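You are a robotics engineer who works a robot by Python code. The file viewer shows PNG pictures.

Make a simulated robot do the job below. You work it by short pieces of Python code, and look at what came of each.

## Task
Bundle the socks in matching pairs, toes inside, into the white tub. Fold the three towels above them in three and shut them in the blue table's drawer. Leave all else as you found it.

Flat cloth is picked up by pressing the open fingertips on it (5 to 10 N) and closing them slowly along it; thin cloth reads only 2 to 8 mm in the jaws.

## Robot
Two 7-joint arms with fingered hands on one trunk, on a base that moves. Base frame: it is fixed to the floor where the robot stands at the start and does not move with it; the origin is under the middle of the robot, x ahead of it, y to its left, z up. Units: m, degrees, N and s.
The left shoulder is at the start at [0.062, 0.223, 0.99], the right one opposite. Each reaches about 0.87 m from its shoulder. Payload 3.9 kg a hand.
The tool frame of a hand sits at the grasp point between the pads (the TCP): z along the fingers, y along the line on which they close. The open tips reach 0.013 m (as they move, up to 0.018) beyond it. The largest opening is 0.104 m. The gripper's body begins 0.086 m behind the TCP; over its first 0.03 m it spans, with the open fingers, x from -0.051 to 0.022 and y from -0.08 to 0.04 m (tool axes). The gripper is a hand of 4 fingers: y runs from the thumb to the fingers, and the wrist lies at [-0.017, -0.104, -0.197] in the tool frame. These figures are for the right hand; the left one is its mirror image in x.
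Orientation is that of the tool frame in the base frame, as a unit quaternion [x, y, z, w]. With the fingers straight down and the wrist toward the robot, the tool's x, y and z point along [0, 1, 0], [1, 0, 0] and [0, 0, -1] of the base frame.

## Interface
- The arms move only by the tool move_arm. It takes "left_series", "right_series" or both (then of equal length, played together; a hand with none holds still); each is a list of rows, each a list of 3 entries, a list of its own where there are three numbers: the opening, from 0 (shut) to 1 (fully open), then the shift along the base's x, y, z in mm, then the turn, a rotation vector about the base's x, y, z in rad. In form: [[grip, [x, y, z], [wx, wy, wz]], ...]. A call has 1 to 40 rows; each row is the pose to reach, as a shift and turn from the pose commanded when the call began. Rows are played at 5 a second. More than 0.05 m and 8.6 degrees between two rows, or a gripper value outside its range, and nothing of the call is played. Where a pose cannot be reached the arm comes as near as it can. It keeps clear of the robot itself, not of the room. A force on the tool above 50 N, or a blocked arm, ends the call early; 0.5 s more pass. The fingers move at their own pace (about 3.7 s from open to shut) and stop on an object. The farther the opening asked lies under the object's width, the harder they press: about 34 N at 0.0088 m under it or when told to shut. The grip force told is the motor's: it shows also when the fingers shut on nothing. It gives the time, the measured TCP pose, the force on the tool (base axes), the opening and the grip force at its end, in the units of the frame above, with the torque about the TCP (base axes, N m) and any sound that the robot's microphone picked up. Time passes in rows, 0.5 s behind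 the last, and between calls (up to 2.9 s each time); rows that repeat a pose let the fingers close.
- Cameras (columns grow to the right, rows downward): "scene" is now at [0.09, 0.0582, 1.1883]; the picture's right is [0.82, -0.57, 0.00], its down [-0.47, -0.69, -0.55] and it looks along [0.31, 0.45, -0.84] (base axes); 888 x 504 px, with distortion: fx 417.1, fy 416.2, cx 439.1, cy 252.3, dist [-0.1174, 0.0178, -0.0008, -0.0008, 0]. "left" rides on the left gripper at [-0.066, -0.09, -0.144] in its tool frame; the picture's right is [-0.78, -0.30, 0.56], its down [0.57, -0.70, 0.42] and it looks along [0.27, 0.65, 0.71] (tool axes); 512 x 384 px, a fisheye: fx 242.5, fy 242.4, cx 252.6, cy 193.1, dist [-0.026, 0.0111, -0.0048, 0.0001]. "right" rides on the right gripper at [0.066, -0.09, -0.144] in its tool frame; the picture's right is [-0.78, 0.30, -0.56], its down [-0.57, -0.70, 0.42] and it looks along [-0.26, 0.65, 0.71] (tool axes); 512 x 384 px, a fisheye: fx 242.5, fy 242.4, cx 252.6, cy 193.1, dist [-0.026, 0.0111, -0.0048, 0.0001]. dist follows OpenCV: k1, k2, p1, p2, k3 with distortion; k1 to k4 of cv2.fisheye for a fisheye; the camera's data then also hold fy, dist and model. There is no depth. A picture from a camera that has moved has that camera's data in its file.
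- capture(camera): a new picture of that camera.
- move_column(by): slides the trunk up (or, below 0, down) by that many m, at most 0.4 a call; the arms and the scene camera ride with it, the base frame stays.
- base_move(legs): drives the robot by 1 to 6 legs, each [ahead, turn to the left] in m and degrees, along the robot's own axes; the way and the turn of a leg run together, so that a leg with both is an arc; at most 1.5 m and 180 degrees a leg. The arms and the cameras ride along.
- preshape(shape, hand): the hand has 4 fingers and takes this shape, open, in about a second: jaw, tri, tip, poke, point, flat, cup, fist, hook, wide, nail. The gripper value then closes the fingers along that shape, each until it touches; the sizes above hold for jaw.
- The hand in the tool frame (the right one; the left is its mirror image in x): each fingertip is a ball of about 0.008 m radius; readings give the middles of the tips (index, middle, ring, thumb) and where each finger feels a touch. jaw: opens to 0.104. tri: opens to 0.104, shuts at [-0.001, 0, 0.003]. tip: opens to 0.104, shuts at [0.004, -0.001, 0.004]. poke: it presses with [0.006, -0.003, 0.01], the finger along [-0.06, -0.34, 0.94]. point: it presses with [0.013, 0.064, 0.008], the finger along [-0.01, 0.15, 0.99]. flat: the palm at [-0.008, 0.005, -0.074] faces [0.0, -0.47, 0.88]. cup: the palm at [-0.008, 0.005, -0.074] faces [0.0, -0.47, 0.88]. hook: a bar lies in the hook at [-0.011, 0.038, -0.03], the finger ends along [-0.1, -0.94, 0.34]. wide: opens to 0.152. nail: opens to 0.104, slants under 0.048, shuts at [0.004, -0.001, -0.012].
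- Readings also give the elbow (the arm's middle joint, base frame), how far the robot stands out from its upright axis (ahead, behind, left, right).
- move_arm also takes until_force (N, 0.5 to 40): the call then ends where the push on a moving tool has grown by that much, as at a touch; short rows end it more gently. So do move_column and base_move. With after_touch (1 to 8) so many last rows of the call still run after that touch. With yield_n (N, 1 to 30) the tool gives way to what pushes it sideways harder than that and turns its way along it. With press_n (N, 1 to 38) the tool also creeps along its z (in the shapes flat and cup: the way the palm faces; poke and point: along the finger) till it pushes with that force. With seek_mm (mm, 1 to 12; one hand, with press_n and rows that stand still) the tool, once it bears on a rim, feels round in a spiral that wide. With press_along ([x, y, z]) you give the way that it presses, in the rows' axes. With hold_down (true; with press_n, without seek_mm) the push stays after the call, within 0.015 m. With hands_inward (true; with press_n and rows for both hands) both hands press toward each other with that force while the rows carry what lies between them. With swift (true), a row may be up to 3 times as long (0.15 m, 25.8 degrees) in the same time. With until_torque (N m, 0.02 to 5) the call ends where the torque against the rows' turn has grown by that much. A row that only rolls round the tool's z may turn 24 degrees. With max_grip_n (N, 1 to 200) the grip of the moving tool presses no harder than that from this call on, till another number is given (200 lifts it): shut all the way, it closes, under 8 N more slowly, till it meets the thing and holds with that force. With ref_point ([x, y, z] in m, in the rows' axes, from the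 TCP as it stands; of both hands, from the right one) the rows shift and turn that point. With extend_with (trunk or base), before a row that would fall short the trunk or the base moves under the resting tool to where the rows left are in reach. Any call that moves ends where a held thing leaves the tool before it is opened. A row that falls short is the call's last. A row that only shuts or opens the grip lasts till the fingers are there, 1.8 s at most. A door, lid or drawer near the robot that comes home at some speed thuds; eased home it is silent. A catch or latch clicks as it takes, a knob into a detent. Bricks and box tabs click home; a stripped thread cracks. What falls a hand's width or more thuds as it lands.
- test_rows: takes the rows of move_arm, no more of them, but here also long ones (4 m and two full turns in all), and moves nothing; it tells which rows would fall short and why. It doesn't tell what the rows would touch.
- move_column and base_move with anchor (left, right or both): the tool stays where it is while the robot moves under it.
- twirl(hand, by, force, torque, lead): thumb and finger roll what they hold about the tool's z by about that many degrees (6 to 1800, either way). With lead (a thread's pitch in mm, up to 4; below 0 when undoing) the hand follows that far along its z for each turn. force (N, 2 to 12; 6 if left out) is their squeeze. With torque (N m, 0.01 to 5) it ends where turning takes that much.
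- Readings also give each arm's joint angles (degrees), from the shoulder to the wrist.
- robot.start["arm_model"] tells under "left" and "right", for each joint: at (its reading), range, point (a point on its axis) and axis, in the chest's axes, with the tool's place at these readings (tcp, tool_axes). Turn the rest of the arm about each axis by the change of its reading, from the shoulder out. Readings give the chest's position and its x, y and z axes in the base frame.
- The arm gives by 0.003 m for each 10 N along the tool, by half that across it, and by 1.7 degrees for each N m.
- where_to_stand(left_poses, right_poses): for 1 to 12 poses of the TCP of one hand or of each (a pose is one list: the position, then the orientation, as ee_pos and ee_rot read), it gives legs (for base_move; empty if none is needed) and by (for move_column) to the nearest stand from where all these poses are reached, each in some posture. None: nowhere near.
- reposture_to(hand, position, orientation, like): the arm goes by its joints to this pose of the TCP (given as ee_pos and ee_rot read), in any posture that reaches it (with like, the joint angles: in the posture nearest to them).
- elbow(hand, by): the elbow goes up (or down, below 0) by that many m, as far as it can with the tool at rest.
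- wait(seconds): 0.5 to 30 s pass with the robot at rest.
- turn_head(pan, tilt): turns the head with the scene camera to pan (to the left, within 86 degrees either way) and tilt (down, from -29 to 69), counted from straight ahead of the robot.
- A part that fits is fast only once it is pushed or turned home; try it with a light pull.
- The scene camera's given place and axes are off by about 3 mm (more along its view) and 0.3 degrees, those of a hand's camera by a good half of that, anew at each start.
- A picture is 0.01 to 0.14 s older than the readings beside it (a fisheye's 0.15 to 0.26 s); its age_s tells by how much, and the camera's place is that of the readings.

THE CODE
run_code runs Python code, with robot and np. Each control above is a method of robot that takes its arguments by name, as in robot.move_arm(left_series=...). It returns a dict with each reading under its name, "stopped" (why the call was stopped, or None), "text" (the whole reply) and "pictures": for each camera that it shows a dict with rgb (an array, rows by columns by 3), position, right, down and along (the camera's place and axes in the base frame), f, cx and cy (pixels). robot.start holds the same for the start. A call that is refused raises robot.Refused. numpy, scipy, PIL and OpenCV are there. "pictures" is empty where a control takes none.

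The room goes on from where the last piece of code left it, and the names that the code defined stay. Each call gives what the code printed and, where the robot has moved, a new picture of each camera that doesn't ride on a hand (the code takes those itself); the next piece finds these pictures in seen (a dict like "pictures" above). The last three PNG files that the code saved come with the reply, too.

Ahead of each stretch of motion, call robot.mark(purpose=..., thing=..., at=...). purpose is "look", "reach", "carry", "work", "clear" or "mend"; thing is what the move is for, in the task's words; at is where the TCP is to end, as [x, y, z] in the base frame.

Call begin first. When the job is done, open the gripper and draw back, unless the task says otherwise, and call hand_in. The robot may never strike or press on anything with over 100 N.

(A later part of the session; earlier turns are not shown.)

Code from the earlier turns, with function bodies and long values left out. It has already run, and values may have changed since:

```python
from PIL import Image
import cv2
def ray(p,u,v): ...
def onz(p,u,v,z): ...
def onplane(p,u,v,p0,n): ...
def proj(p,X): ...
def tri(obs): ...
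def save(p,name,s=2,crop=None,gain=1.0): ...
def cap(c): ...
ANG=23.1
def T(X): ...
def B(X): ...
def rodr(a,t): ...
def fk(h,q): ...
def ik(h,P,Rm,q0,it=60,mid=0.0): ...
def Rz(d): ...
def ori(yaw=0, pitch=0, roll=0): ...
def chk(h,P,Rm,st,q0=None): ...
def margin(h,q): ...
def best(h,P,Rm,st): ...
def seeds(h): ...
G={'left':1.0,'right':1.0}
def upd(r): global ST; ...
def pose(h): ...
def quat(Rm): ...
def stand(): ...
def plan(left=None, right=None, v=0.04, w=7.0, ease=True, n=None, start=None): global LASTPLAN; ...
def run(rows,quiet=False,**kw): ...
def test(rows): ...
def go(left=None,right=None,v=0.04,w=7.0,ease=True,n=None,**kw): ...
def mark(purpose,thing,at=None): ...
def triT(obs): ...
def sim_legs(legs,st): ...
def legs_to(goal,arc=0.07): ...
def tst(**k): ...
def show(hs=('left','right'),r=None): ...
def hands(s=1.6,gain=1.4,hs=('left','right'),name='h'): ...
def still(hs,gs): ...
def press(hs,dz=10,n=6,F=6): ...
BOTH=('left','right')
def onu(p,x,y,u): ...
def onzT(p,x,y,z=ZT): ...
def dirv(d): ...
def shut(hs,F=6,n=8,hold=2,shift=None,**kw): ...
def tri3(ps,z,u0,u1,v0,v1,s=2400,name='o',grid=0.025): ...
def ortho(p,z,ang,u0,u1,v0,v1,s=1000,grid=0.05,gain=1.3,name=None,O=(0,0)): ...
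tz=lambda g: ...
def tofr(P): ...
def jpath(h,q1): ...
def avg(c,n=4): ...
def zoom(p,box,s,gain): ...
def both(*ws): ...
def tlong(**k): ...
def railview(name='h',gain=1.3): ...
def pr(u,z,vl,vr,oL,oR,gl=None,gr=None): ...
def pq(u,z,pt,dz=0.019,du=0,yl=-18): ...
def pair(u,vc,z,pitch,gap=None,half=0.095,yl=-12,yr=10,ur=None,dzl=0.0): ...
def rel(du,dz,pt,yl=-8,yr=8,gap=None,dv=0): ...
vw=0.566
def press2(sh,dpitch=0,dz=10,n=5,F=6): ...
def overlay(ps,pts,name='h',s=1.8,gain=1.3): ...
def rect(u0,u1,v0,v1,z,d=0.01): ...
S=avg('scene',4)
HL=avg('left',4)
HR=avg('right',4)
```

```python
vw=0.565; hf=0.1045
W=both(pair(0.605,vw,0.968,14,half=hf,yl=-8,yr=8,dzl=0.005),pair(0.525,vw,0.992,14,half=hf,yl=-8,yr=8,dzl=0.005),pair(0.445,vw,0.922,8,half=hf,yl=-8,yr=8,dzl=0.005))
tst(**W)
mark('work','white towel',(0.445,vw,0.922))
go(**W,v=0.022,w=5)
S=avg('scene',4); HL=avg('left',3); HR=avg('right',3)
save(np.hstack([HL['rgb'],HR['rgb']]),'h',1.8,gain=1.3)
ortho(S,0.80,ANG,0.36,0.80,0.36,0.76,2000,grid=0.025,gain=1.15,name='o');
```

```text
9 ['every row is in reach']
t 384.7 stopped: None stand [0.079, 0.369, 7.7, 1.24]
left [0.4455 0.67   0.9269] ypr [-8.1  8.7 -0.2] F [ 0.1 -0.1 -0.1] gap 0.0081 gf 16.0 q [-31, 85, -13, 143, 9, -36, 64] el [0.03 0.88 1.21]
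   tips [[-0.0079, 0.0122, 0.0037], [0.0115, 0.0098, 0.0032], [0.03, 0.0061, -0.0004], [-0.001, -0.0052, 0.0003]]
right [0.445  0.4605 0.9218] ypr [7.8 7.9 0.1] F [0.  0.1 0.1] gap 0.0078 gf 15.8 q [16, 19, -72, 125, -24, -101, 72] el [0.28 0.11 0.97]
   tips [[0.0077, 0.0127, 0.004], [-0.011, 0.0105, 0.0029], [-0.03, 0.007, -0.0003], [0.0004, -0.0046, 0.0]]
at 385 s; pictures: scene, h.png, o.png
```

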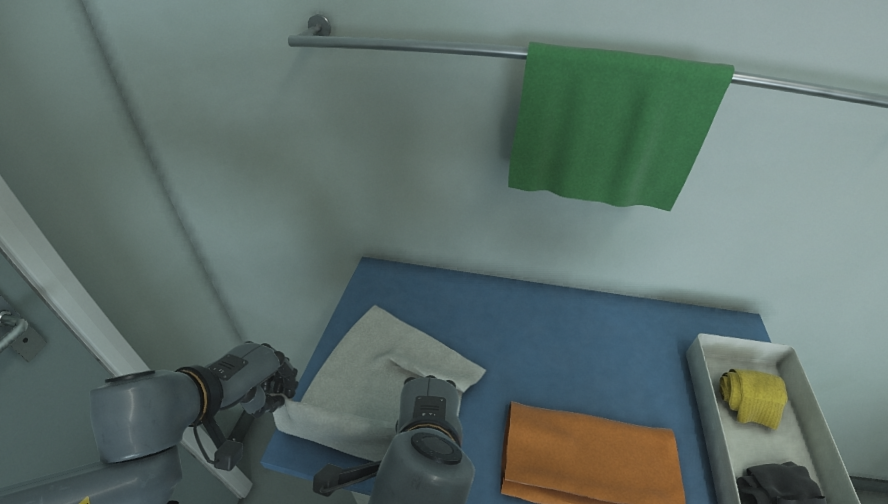

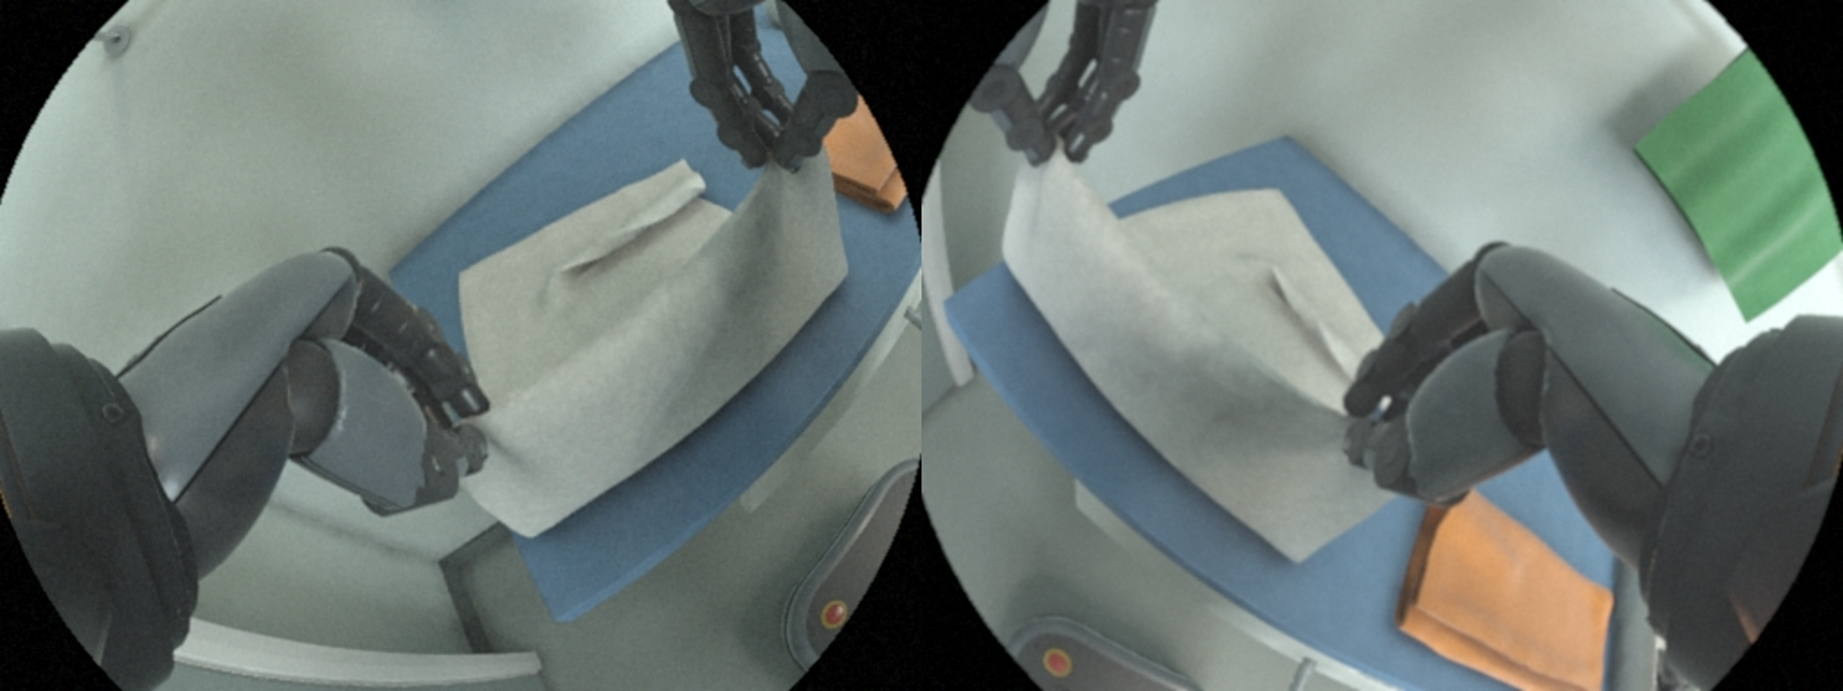

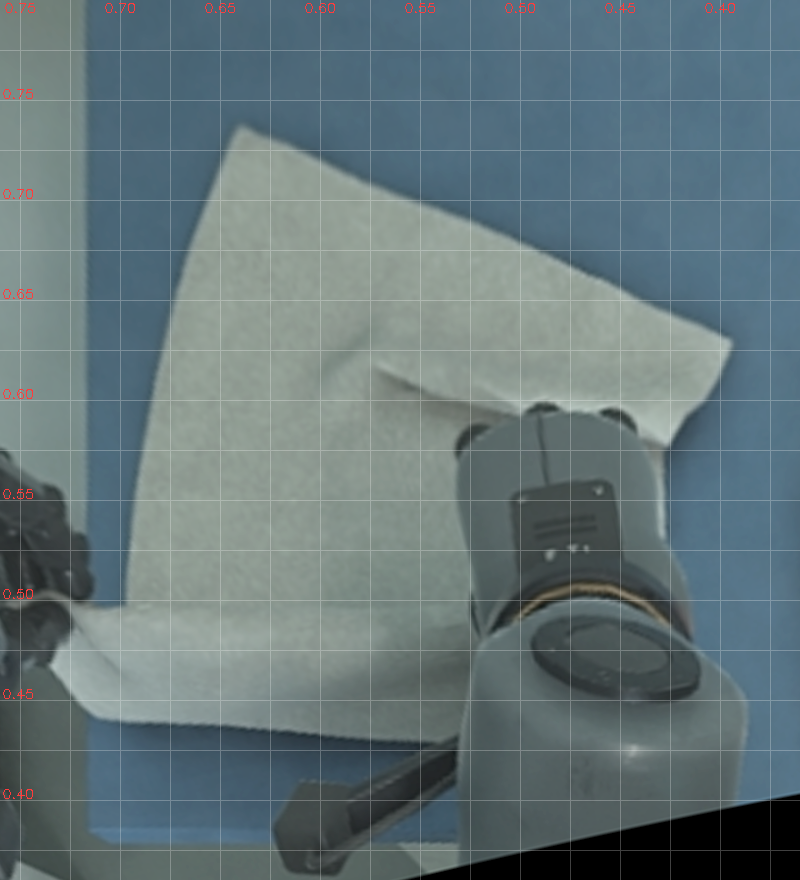

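```python
W=both(pair(0.55,vw,1.04,16,half=hf,yl=-8,yr=8,dzl=0.005),pair(0.66,vw,1.19,28,half=hf,yl=-8,yr=8,dzl=0.005),pair(0.733,vw,1.245,32,half=hf,yl=-8,yr=8,dzl=0.005))
tst(**W)
W2=both(pair(0.725,vw,1.205,30,half=hf,yl=-8,yr=8,dzl=0.005),pair(0.585,vw,1.06,19,half=hf,yl=-8,yr=8,dzl=0.005),pair(0.447,vw,0.922,8,half=hf,yl=-8,yr=8,dzl=0.005))
tlong(left=W['left']+W2['left'],right=W['right']+W2['right'])
```

```text
12 ['every row is in reach']
['every row is in reach']
at 385 s; pictures: scene
```

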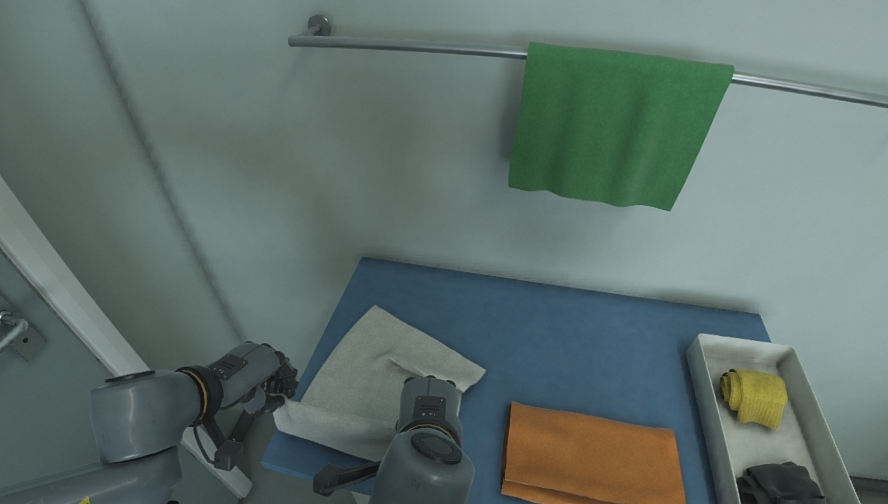

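```python
W=both(pair(0.55,vw,1.04,16,half=hf,yl=-8,yr=8,dzl=0.005),pair(0.655,vw,1.185,26,half=hf,yl=-8,yr=8,dzl=0.005),pair(0.727,vw,1.24,30,half=hf,yl=-8,yr=8,dzl=0.005))
mark('mend','white towel',(0.727,vw,1.24))
go(**W,v=0.03,w=5)
hands(1.8,1.3);
```

```text
t 388.9 stopped: None stand [0.079, 0.369, 7.7, 1.238]
left [0.7266 0.669  1.2445] ypr [-8.3 29.8  0.4] F [ 0.2 -0.7 -0.3] gap 0.0081 gf 15.1 q [52, 71, -33, 112, 51, -52, 41] el [0.26 0.86 1.22]
   tips [[-0.0079, 0.0122, 0.0037], [0.0113, 0.011, 0.0034], [0.03, 0.0061, -0.0004], [-0.0003, -0.0043, 0.0008]]
right [0.7278 0.4604 1.2401] ypr [ 8.  30.3 -0.2] F [ 0.3 -0.1 -0.1] gap 0.0078 gf 15.7 q [58, 15, -34, 102, -2, -92, 48] el [0.45 0.19 1.11]
   tips [[0.0077, 0.0127, 0.004], [-0.011, 0.0105, 0.0029], [-0.0308, 0.0065, 0.0004], [0.0012, -0.0035, -0.0006]]
at 389 s; pictures: scene, h.png
```

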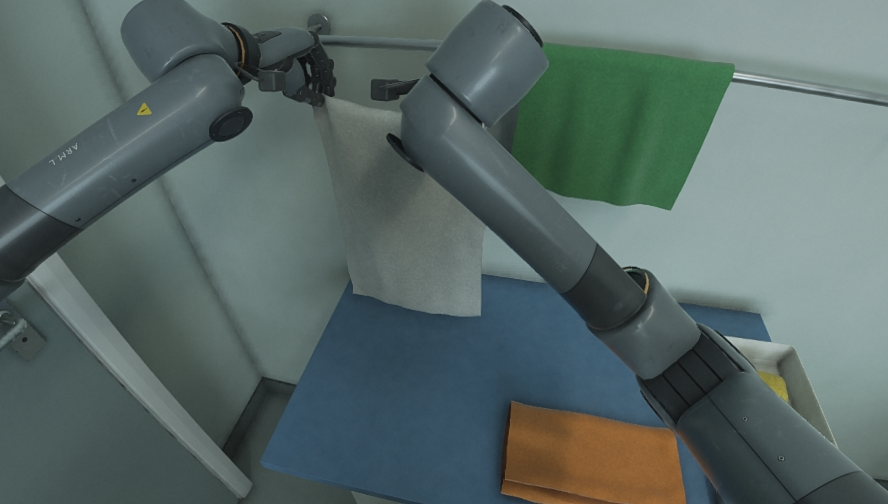

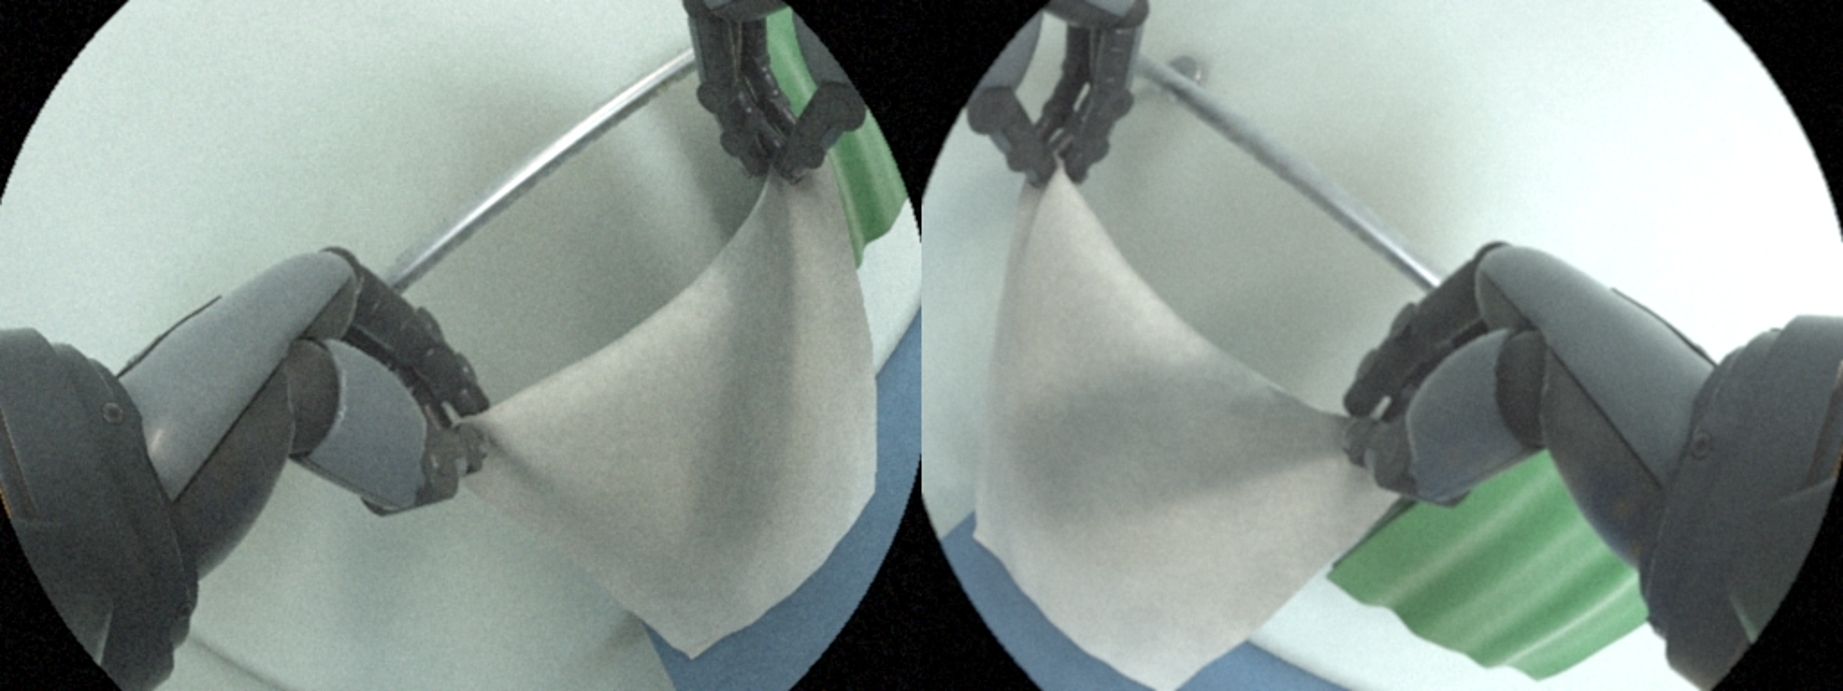

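```python
S=avg('scene',2); HL=avg('left',2); HR=avg('right',2)
X,e=triT([(S,353,292),(HL,692/1.8,657/1.8),(HR,(975-921)/1.8,537/1.8)]); print(X,e)
print(triT([(S,481,316),(HL,874/1.8,488/1.8)]))
```

```text
[0.746 0.681 0.817] [0.0072, 0.0107, 0.0124]
(array([0.749, 0.411, 0.821]), [0.014, 0.014])
at 392 s; pictures: none, as the robot has not moved
```

```python
hf=0.106; vw=0.562
W2=both(pair(0.718,vw,1.205,29,half=hf,yl=-8,yr=8,dzl=0.005),pair(0.58,vw,1.062,19,half=hf,yl=-8,yr=8,dzl=0.005),pair(0.445,vw,0.924,8,half=hf,yl=-8,yr=8,dzl=0.005))
mark('work','white towel',(0.445,vw,0.924))
go(**W2,v=0.025,w=5)
S=avg('scene',4); HL=avg('left',3); HR=avg('right',3)
save(np.hstack([HL['rgb'],HR['rgb']]),'h',1.8,gain=1.3)
Image.fromarray(np.hstack([ortho(p,0.80,ANG,0.36,0.80,0.38,0.74,1700,grid=0.025,gain=1.15) for p in (S,HL,HR)])).save('o.png')
```

```text
t 396.5 stopped: None stand [0.079, 0.369, 7.7, 1.238]
left [0.4453 0.6681 0.9299] ypr [-7.6  8.1 -0.5] F [ 0.1 -0.4 -0.3] gap 0.0073 gf 16.4 q [-31, 88, -13, 144, 9, -36, 67] el [0.04 0.88 1.23]
   tips [[-0.0079, 0.0122, 0.0037], [0.0116, 0.0097, 0.0027], [0.03, 0.0061, -0.0004], [-0.0017, -0.005, 0.0004]]
right [0.4447 0.4561 0.9236] ypr [ 8.3  8.  -0.2] F [ 0.1 -0.1  0. ] gap 0.0052 gf 16.0 q [15, 18, -72, 126, -25, -100, 70] el [0.27 0.11 0.97]
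   tips [[0.0083, 0.0108, 0.0042], [-0.0108, 0.0098, 0.0039], [-0.0305, 0.0053, -0.0002], [0.0004, -0.0054, 0.0009]]
at 397 s; pictures: scene, h.png, o.png
```

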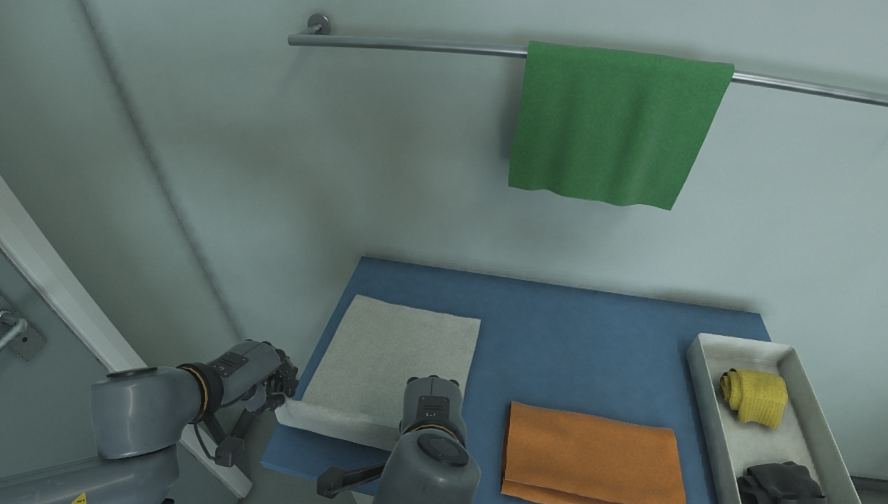

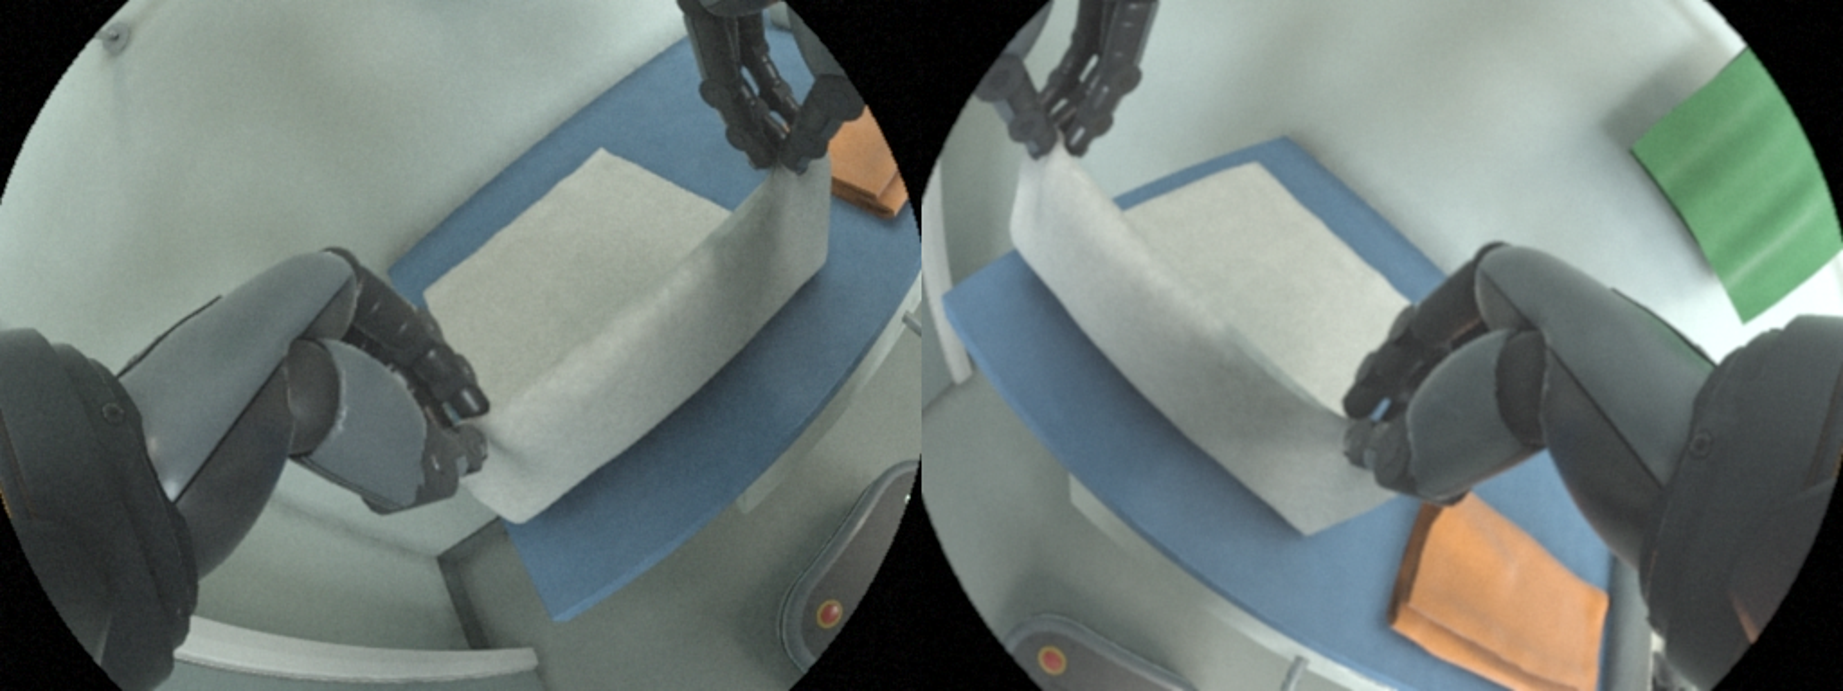

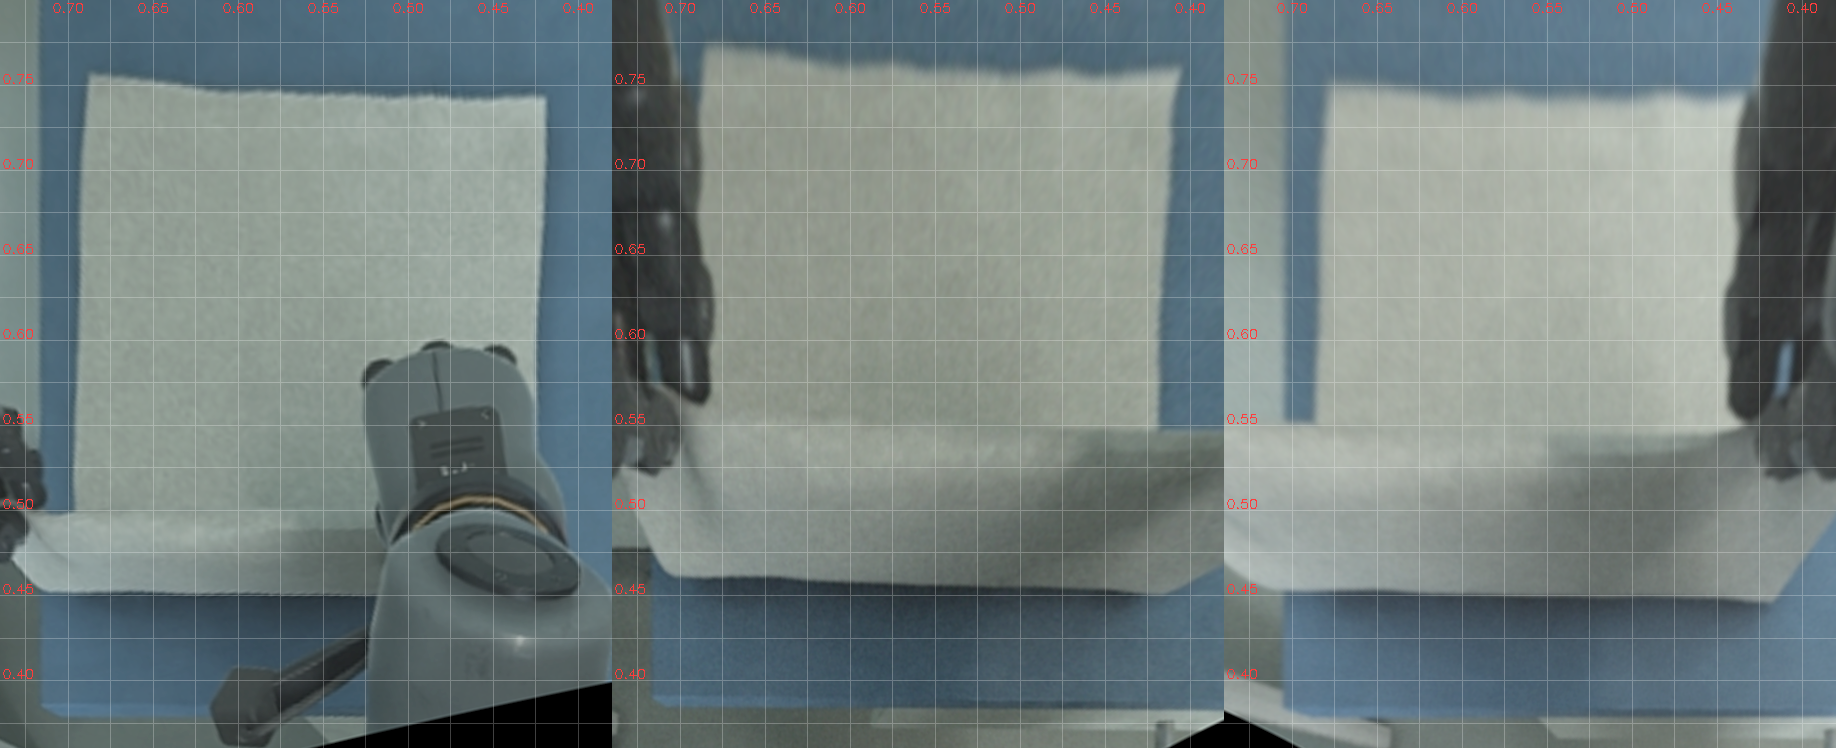

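```python
hf=0.106
W=both(pair(0.489,0.560,0.907,3,half=hf,yl=-8,yr=8,dzl=0.005,ur=0.482),pair(0.532,0.558,0.868,-4,half=hf,yl=-8,yr=8,dzl=0.005,ur=0.52),pair(0.552,0.557,0.824,-8,half=hf,yl=-8,yr=8,dzl=0.005,ur=0.538))
tst(**W)
mark('work','white towel',(0.545,0.557,0.824))
go(**W,v=0.018,w=4)
S=avg('scene',4); HL=avg('left',3); HR=avg('right',3)
save(np.hstack([HL['rgb'],HR['rgb']]),'h',1.8,gain=1.3)
Image.fromarray(np.hstack([ortho(p,0.805,ANG,0.40,0.80,0.38,0.74,1700,grid=0.025,gain=1.15) for p in (S,HL,HR)])).save('o.png')
```

```text
6 ['every row is in reach']
t 399.5 stopped: None stand [0.079, 0.369, 7.7, 1.238]
left [0.5517 0.6631 0.8293] ypr [-8.4 -8.3  0. ] F [ 0.2 -0.5  1. ] gap 0.0065 gf 15.6 q [20, 64, -50, 116, 36, -54, 42] el [0.18 0.85 1.11]
   tips [[-0.0083, 0.0107, 0.0043], [0.0116, 0.0097, 0.0027], [0.0308, 0.0056, 0.0001], [-0.0014, -0.0067, 0.0015]]
right [0.5379 0.4507 0.8243] ypr [ 7.9 -8.1  0.6] F [ 0.3 -0.2  0.9] gap 0.0052 gf 15.9 q [19, 16, -56, 104, -1, -86, 63] el [0.3  0.12 0.98]
   tips [[0.0083, 0.0108, 0.0042], [-0.0108, 0.0098, 0.0039], [-0.0305, 0.0053, -0.0002], [0.0004, -0.0054, 0.0009]]
at 399 s; pictures: scene, h.png, o.png
```

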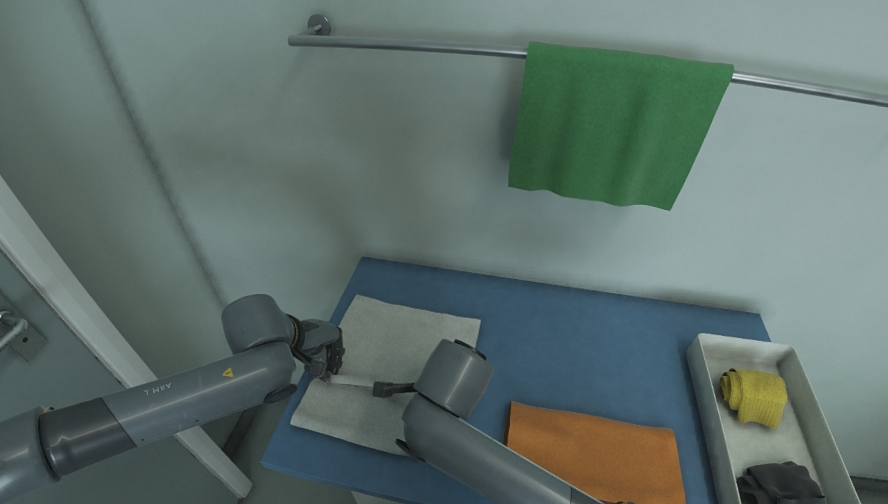

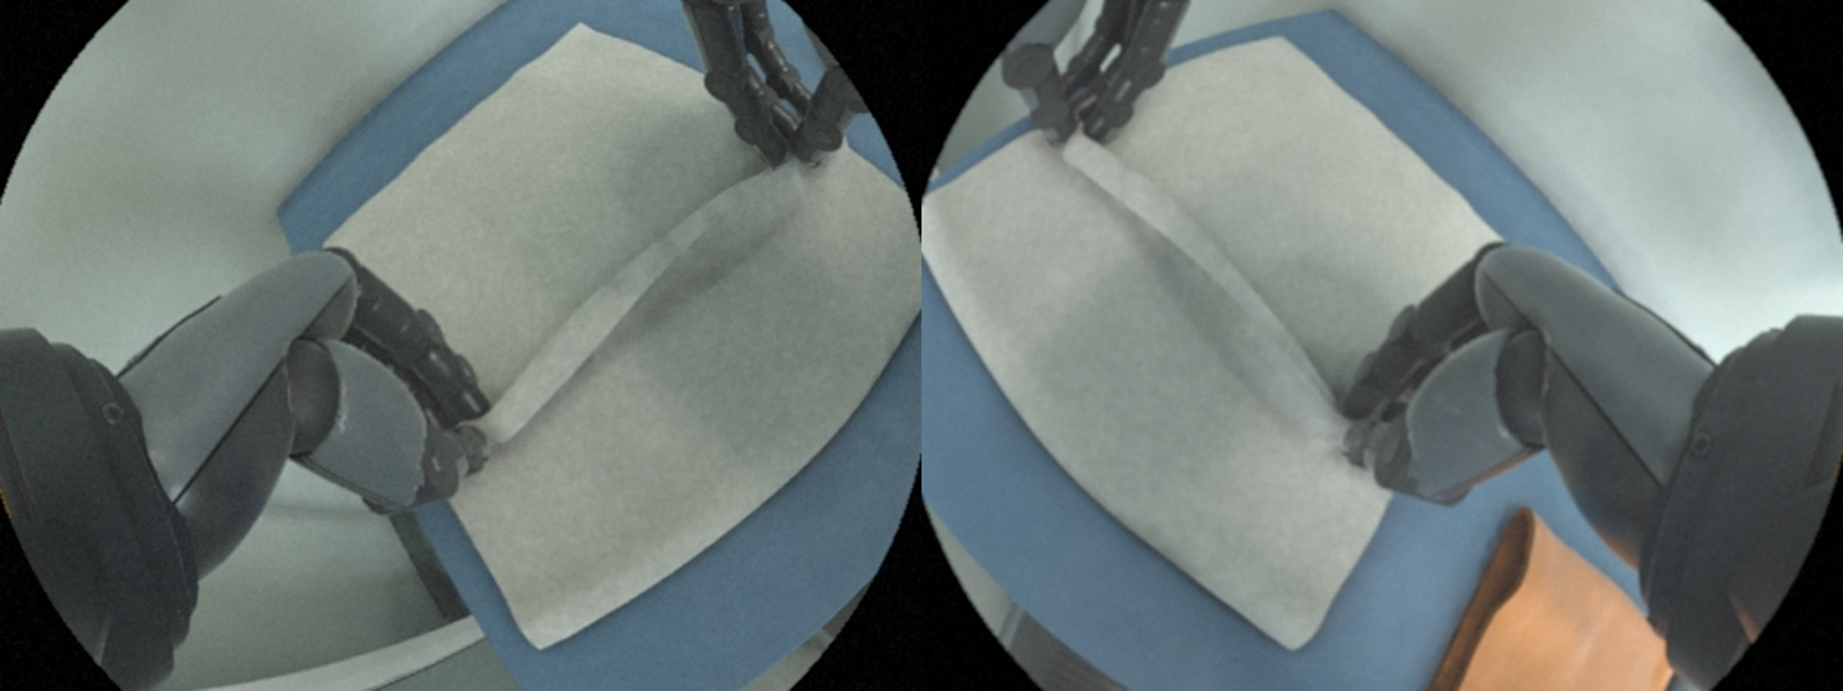

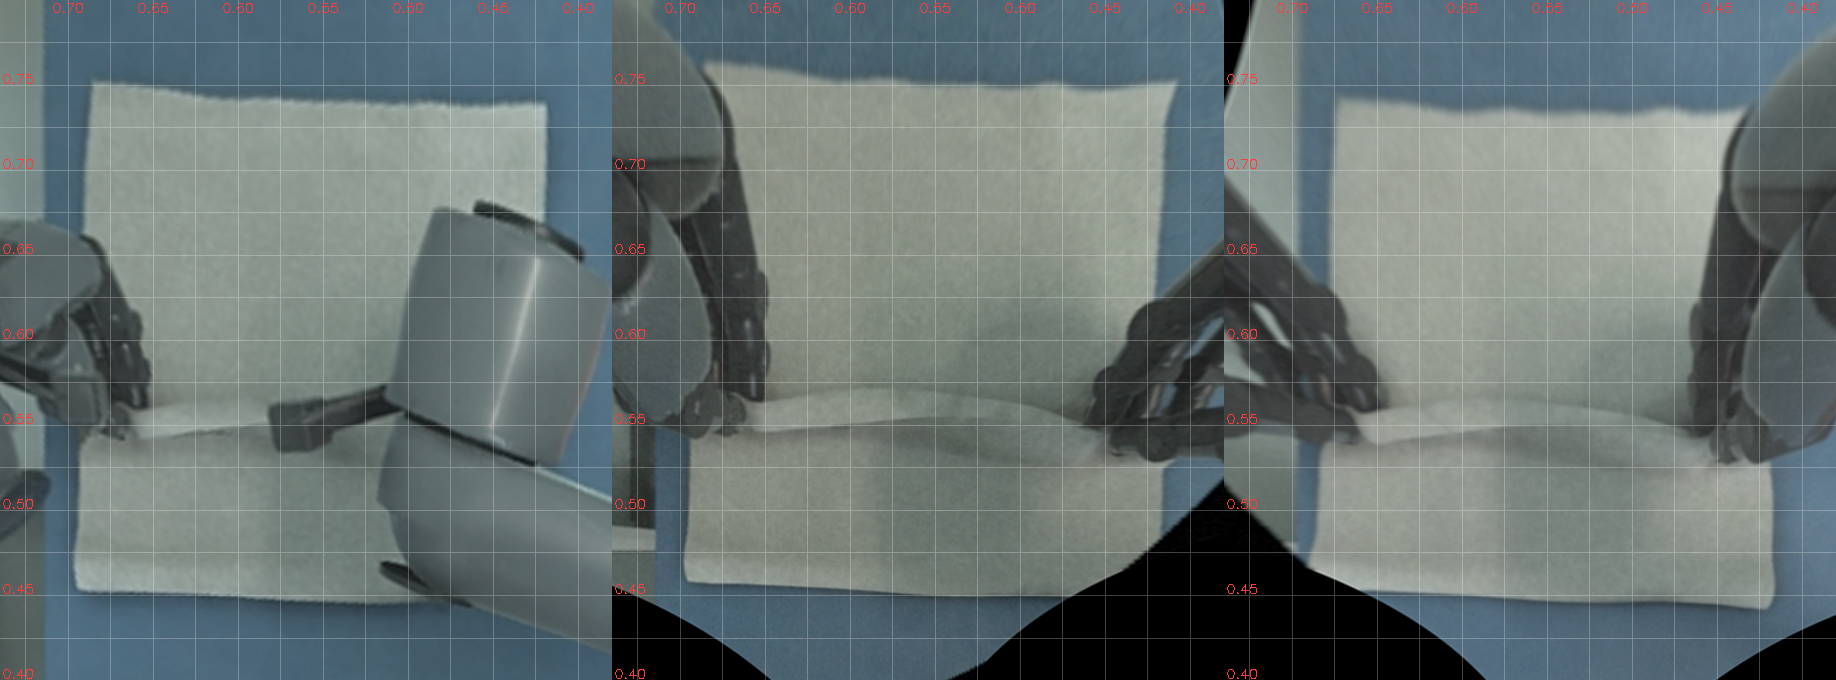

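```python
PL=pose('left')[0].copy(); PR=pose('right')[0].copy()
mark('clear','white towel',(0.557,0.557,0.826))
go(**both(rel(0.012,0.002,-8,gap=0.038)),n=4,ease=False,quiet=True)
mark('reach','white towel',(0.725,0.549,0.824))
d=(((0.737,0.658,0.828),ori(-8,0),0.036/0.104),((0.714,0.440,0.824),ori(6,0),0.036/0.152))
go(**both(rel(0.03,0.04,-6,gap=0.036),rel(0.13,0.042,-2,gap=0.036,dv=-0.005),d),v=0.028,w=6)
S=avg('scene',4); HL=avg('left',3); HR=avg('right',3)
save(np.hstack([HL['rgb'],HR['rgb']]),'h',1.8,gain=1.3)
Image.fromarray(np.hstack([ortho(p,0.801,ANG,0.40,0.80,0.38,0.74,1700,grid=0.025,gain=1.15) for p in (S,HL,HR)])).save('o.png')
```

```text
t 403.3 stopped: None stand [0.079, 0.369, 7.7, 1.238]
left [0.737  0.658  0.8286] ypr [-8.4 -0.1  0.3] F [-0.2 -0.4 -0.1] gap 0.0364 gf 0.1 q [42, 42, -54, 77, 42, -45, 29] el [0.3  0.77 1.09]
   tips [[-0.0089, 0.0246, 0.0041], [0.0109, 0.0263, 0.0034], [0.032, 0.026, -0.0003], [0.0, -0.0268, 0.0024]]
right [0.7145 0.4404 0.8245] ypr [ 6.  -0.   0.3] F [ 0.2 -0.2  0.1] gap 0.0348 gf 0.1 q [36, 14, -49, 76, 4, -68, 59] el [0.37 0.16 1.02]
   tips [[0.0086, 0.0252, 0.0041], [-0.0107, 0.0263, 0.0045], [-0.0315, 0.0262, -0.0005], [0.0001, -0.0271, 0.0027]]
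at 403 s; pictures: scene, h.png, o.png
```

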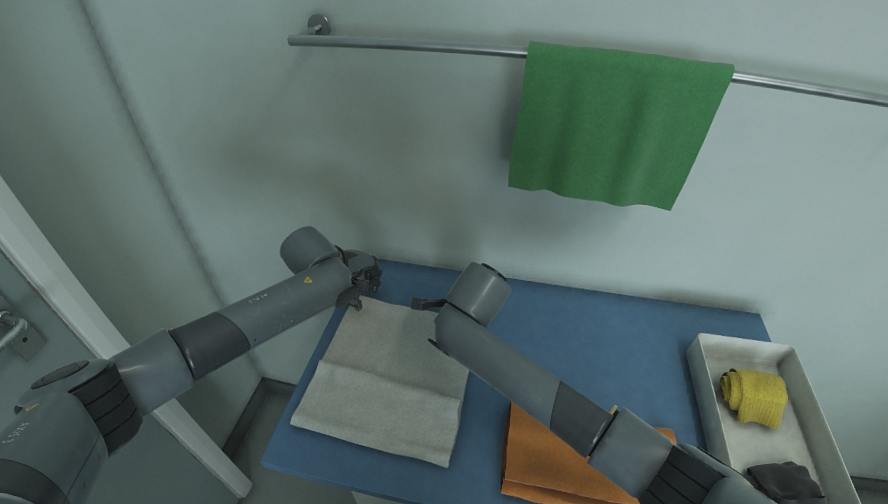

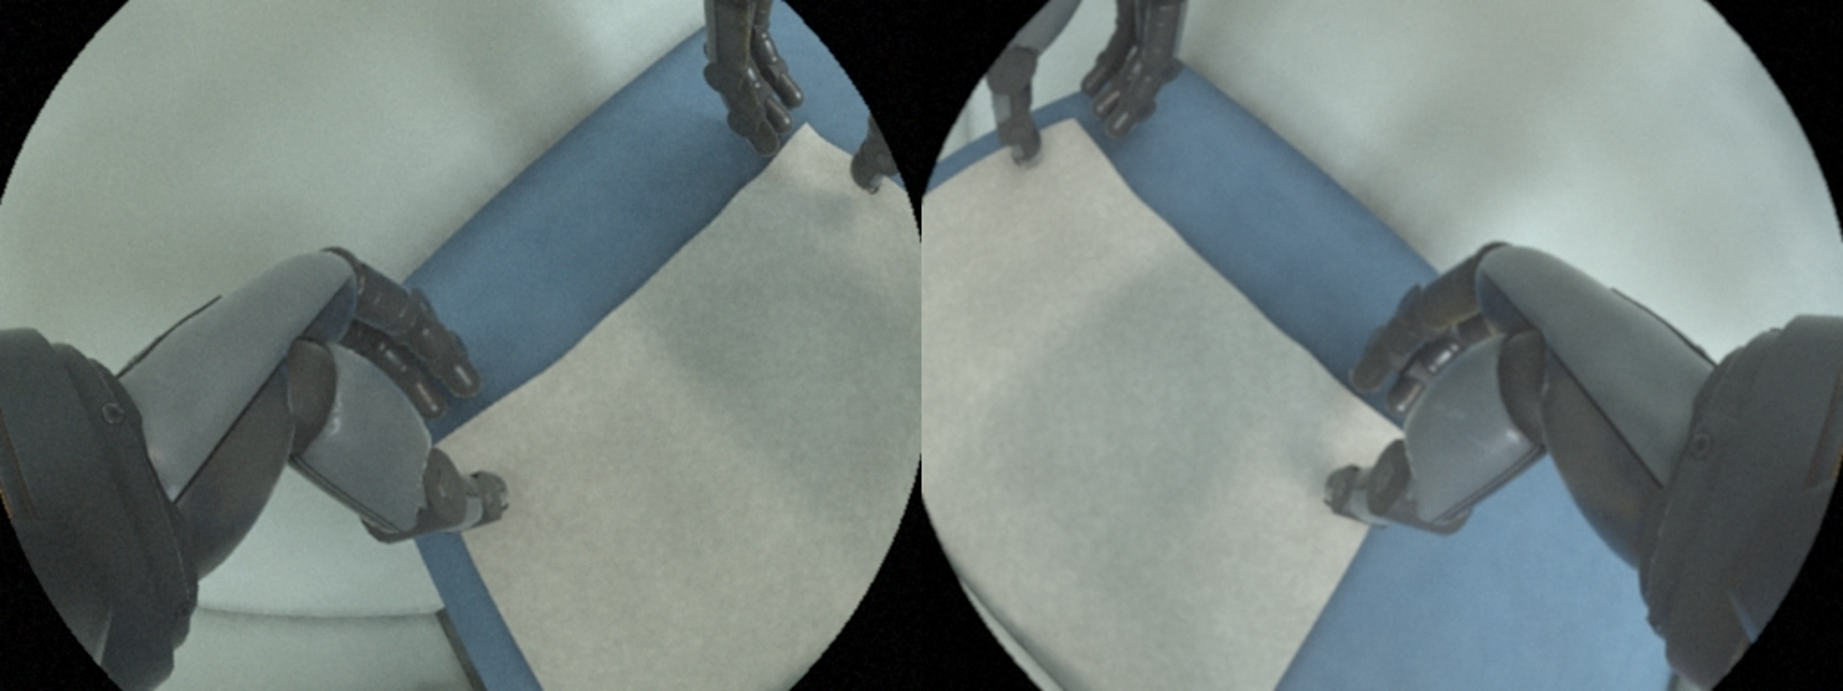

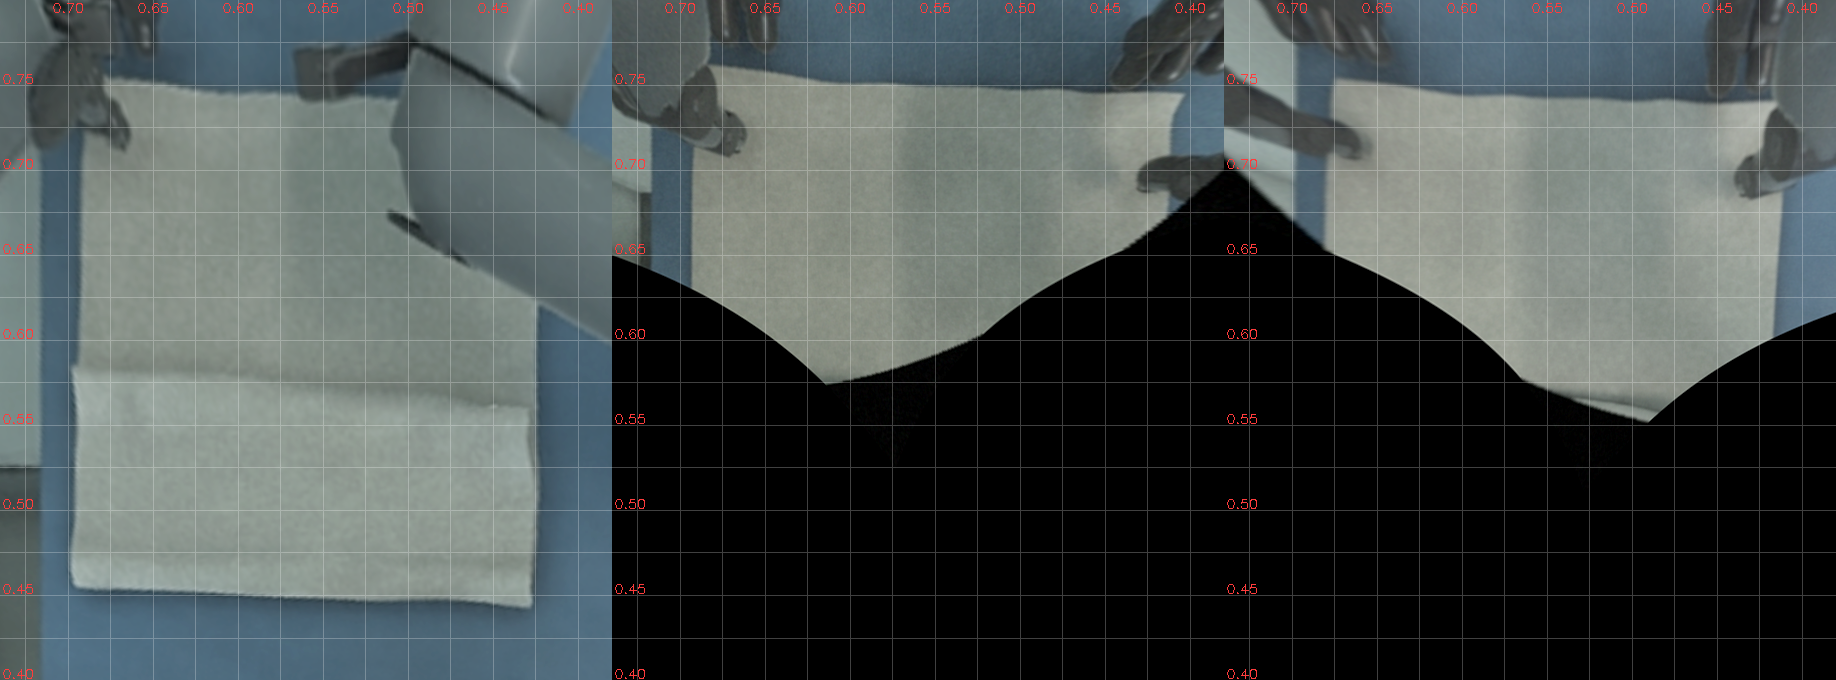

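```python
S=avg('scene',8); HR=avg('right',6)
save(S,'s',7,crop=(280,340,480,480),gain=1.5)
save(HR,'h',7,crop=(0,280,140,384),gain=1.1)
```

```text
at 403 s; pictures: s.png, h.png
```

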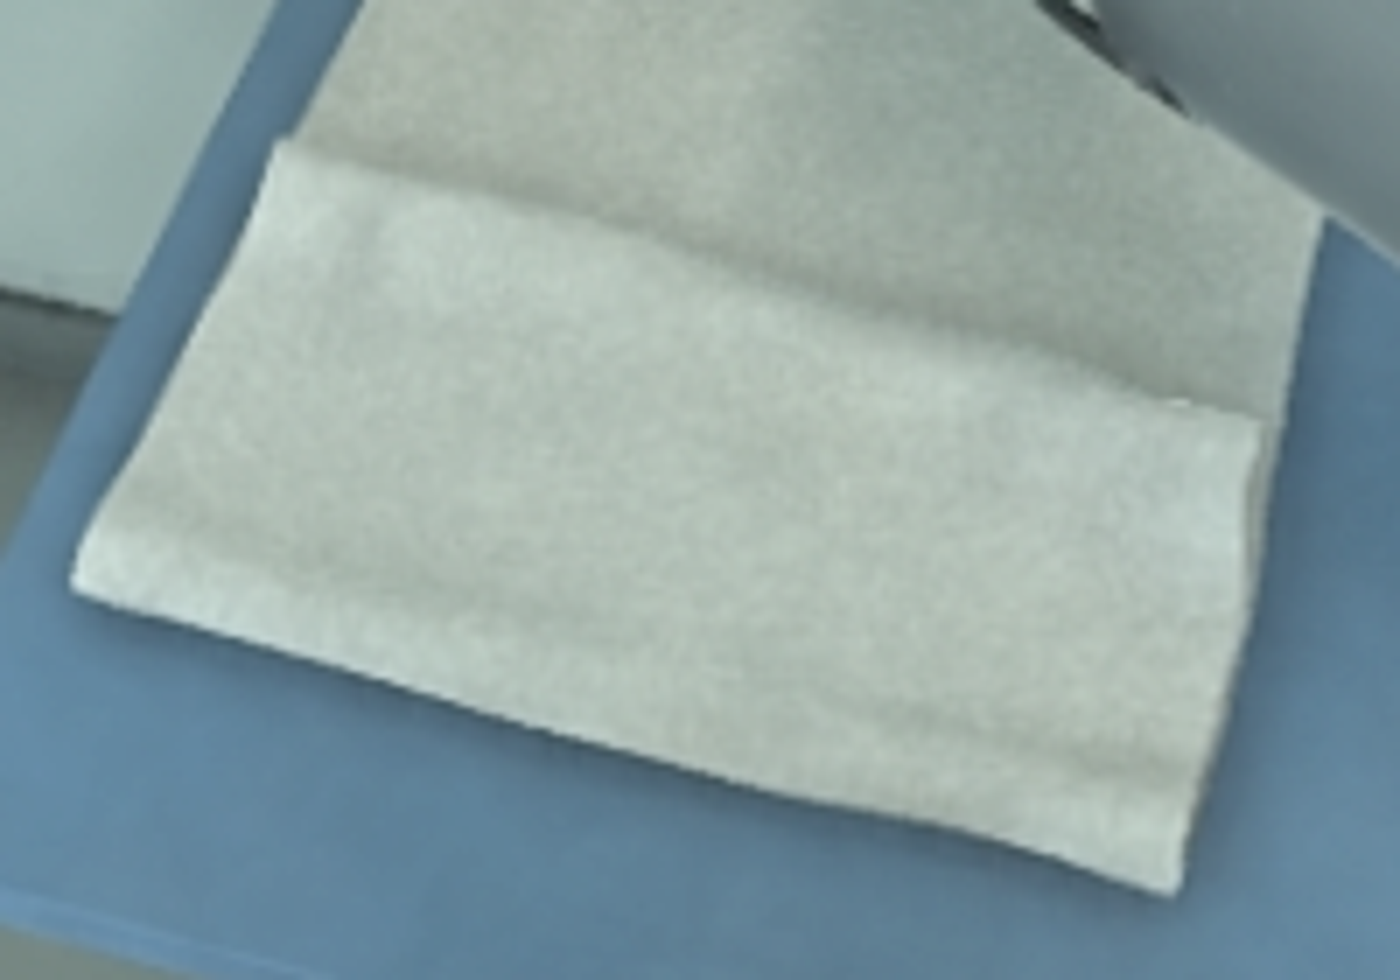

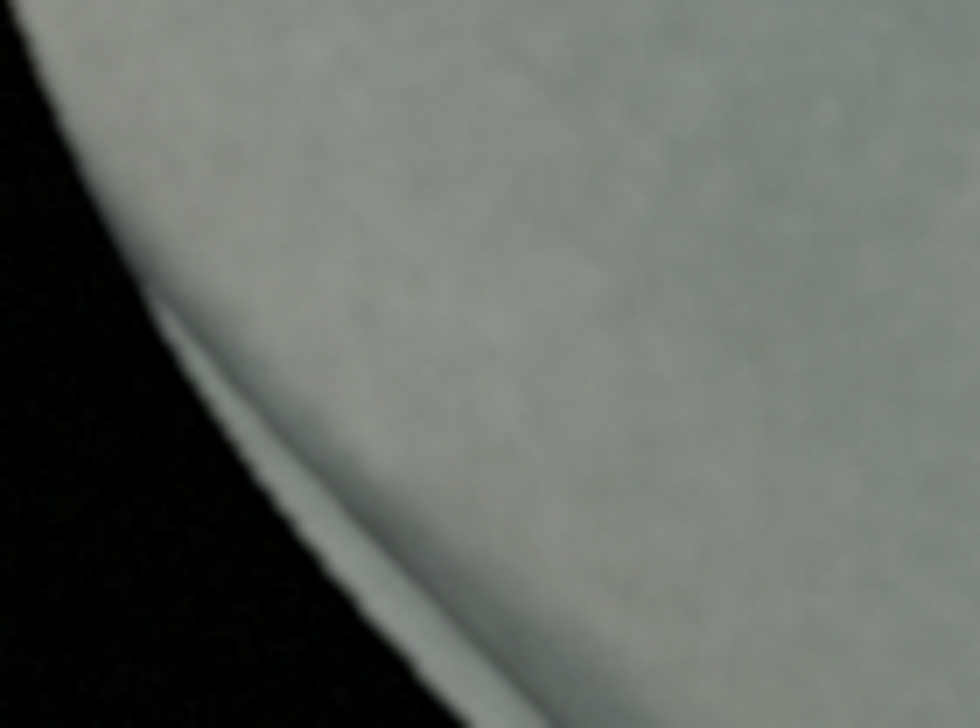

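```python
d=(((0.488,0.668,0.832),ori(-8,3),0.036/0.104),((0.473,0.450,0.828),ori(6,3),0.036/0.152))
PL=pose('left')[0].copy(); PR=pose('right')[0].copy()
W=both(rel(-0.05,0.03,2,yr=6),rel(-0.19,0.033,3,yr=6,dv=0.008),d)
tst(**W)
mark('mend','white towel',(0.48,0.559,0.83))
go(**W,v=0.032,w=6)
S=avg('scene',3); HL=avg('left',3); HR=avg('right',3)
save(np.hstack([HL['rgb'],HR['rgb']]),'h',1.8,gain=1.3)
Image.fromarray(np.hstack([ortho(p,0.805,ANG,0.38,0.66,0.38,0.74,1700,grid=0.025,gain=1.15) for p in (S,HL,HR)])).save('o.png')
```

```text
8 ['every row is in reach']
t 405.9 stopped: None stand [0.079, 0.369, 7.7, 1.238]
left [0.4881 0.6679 0.8315] ypr [-7.9  2.8 -0.1] F [ 0.  -0.4 -0.3] gap 0.0364 gf 0.1 q [-4, 71, -40, 127, 12, -40, 54] el [0.09 0.86 1.13]
   tips [[-0.0089, 0.0246, 0.0041], [0.0109, 0.0263, 0.0034], [0.032, 0.026, -0.0003], [0.0, -0.0268, 0.0024]]
right [0.4727 0.4495 0.8278] ypr [ 6.1  3.  -0.1] F [ 0.3 -0.2  0.4] gap 0.0348 gf 0.1 q [10, 19, -67, 113, -22, -86, 73] el [0.25 0.1  0.96]
   tips [[0.0086, 0.0252, 0.0041], [-0.0107, 0.0263, 0.0045], [-0.0315, 0.0262, -0.0005], [0.0001, -0.0271, 0.0027]]
at 406 s; pictures: scene, h.png, o.png
```

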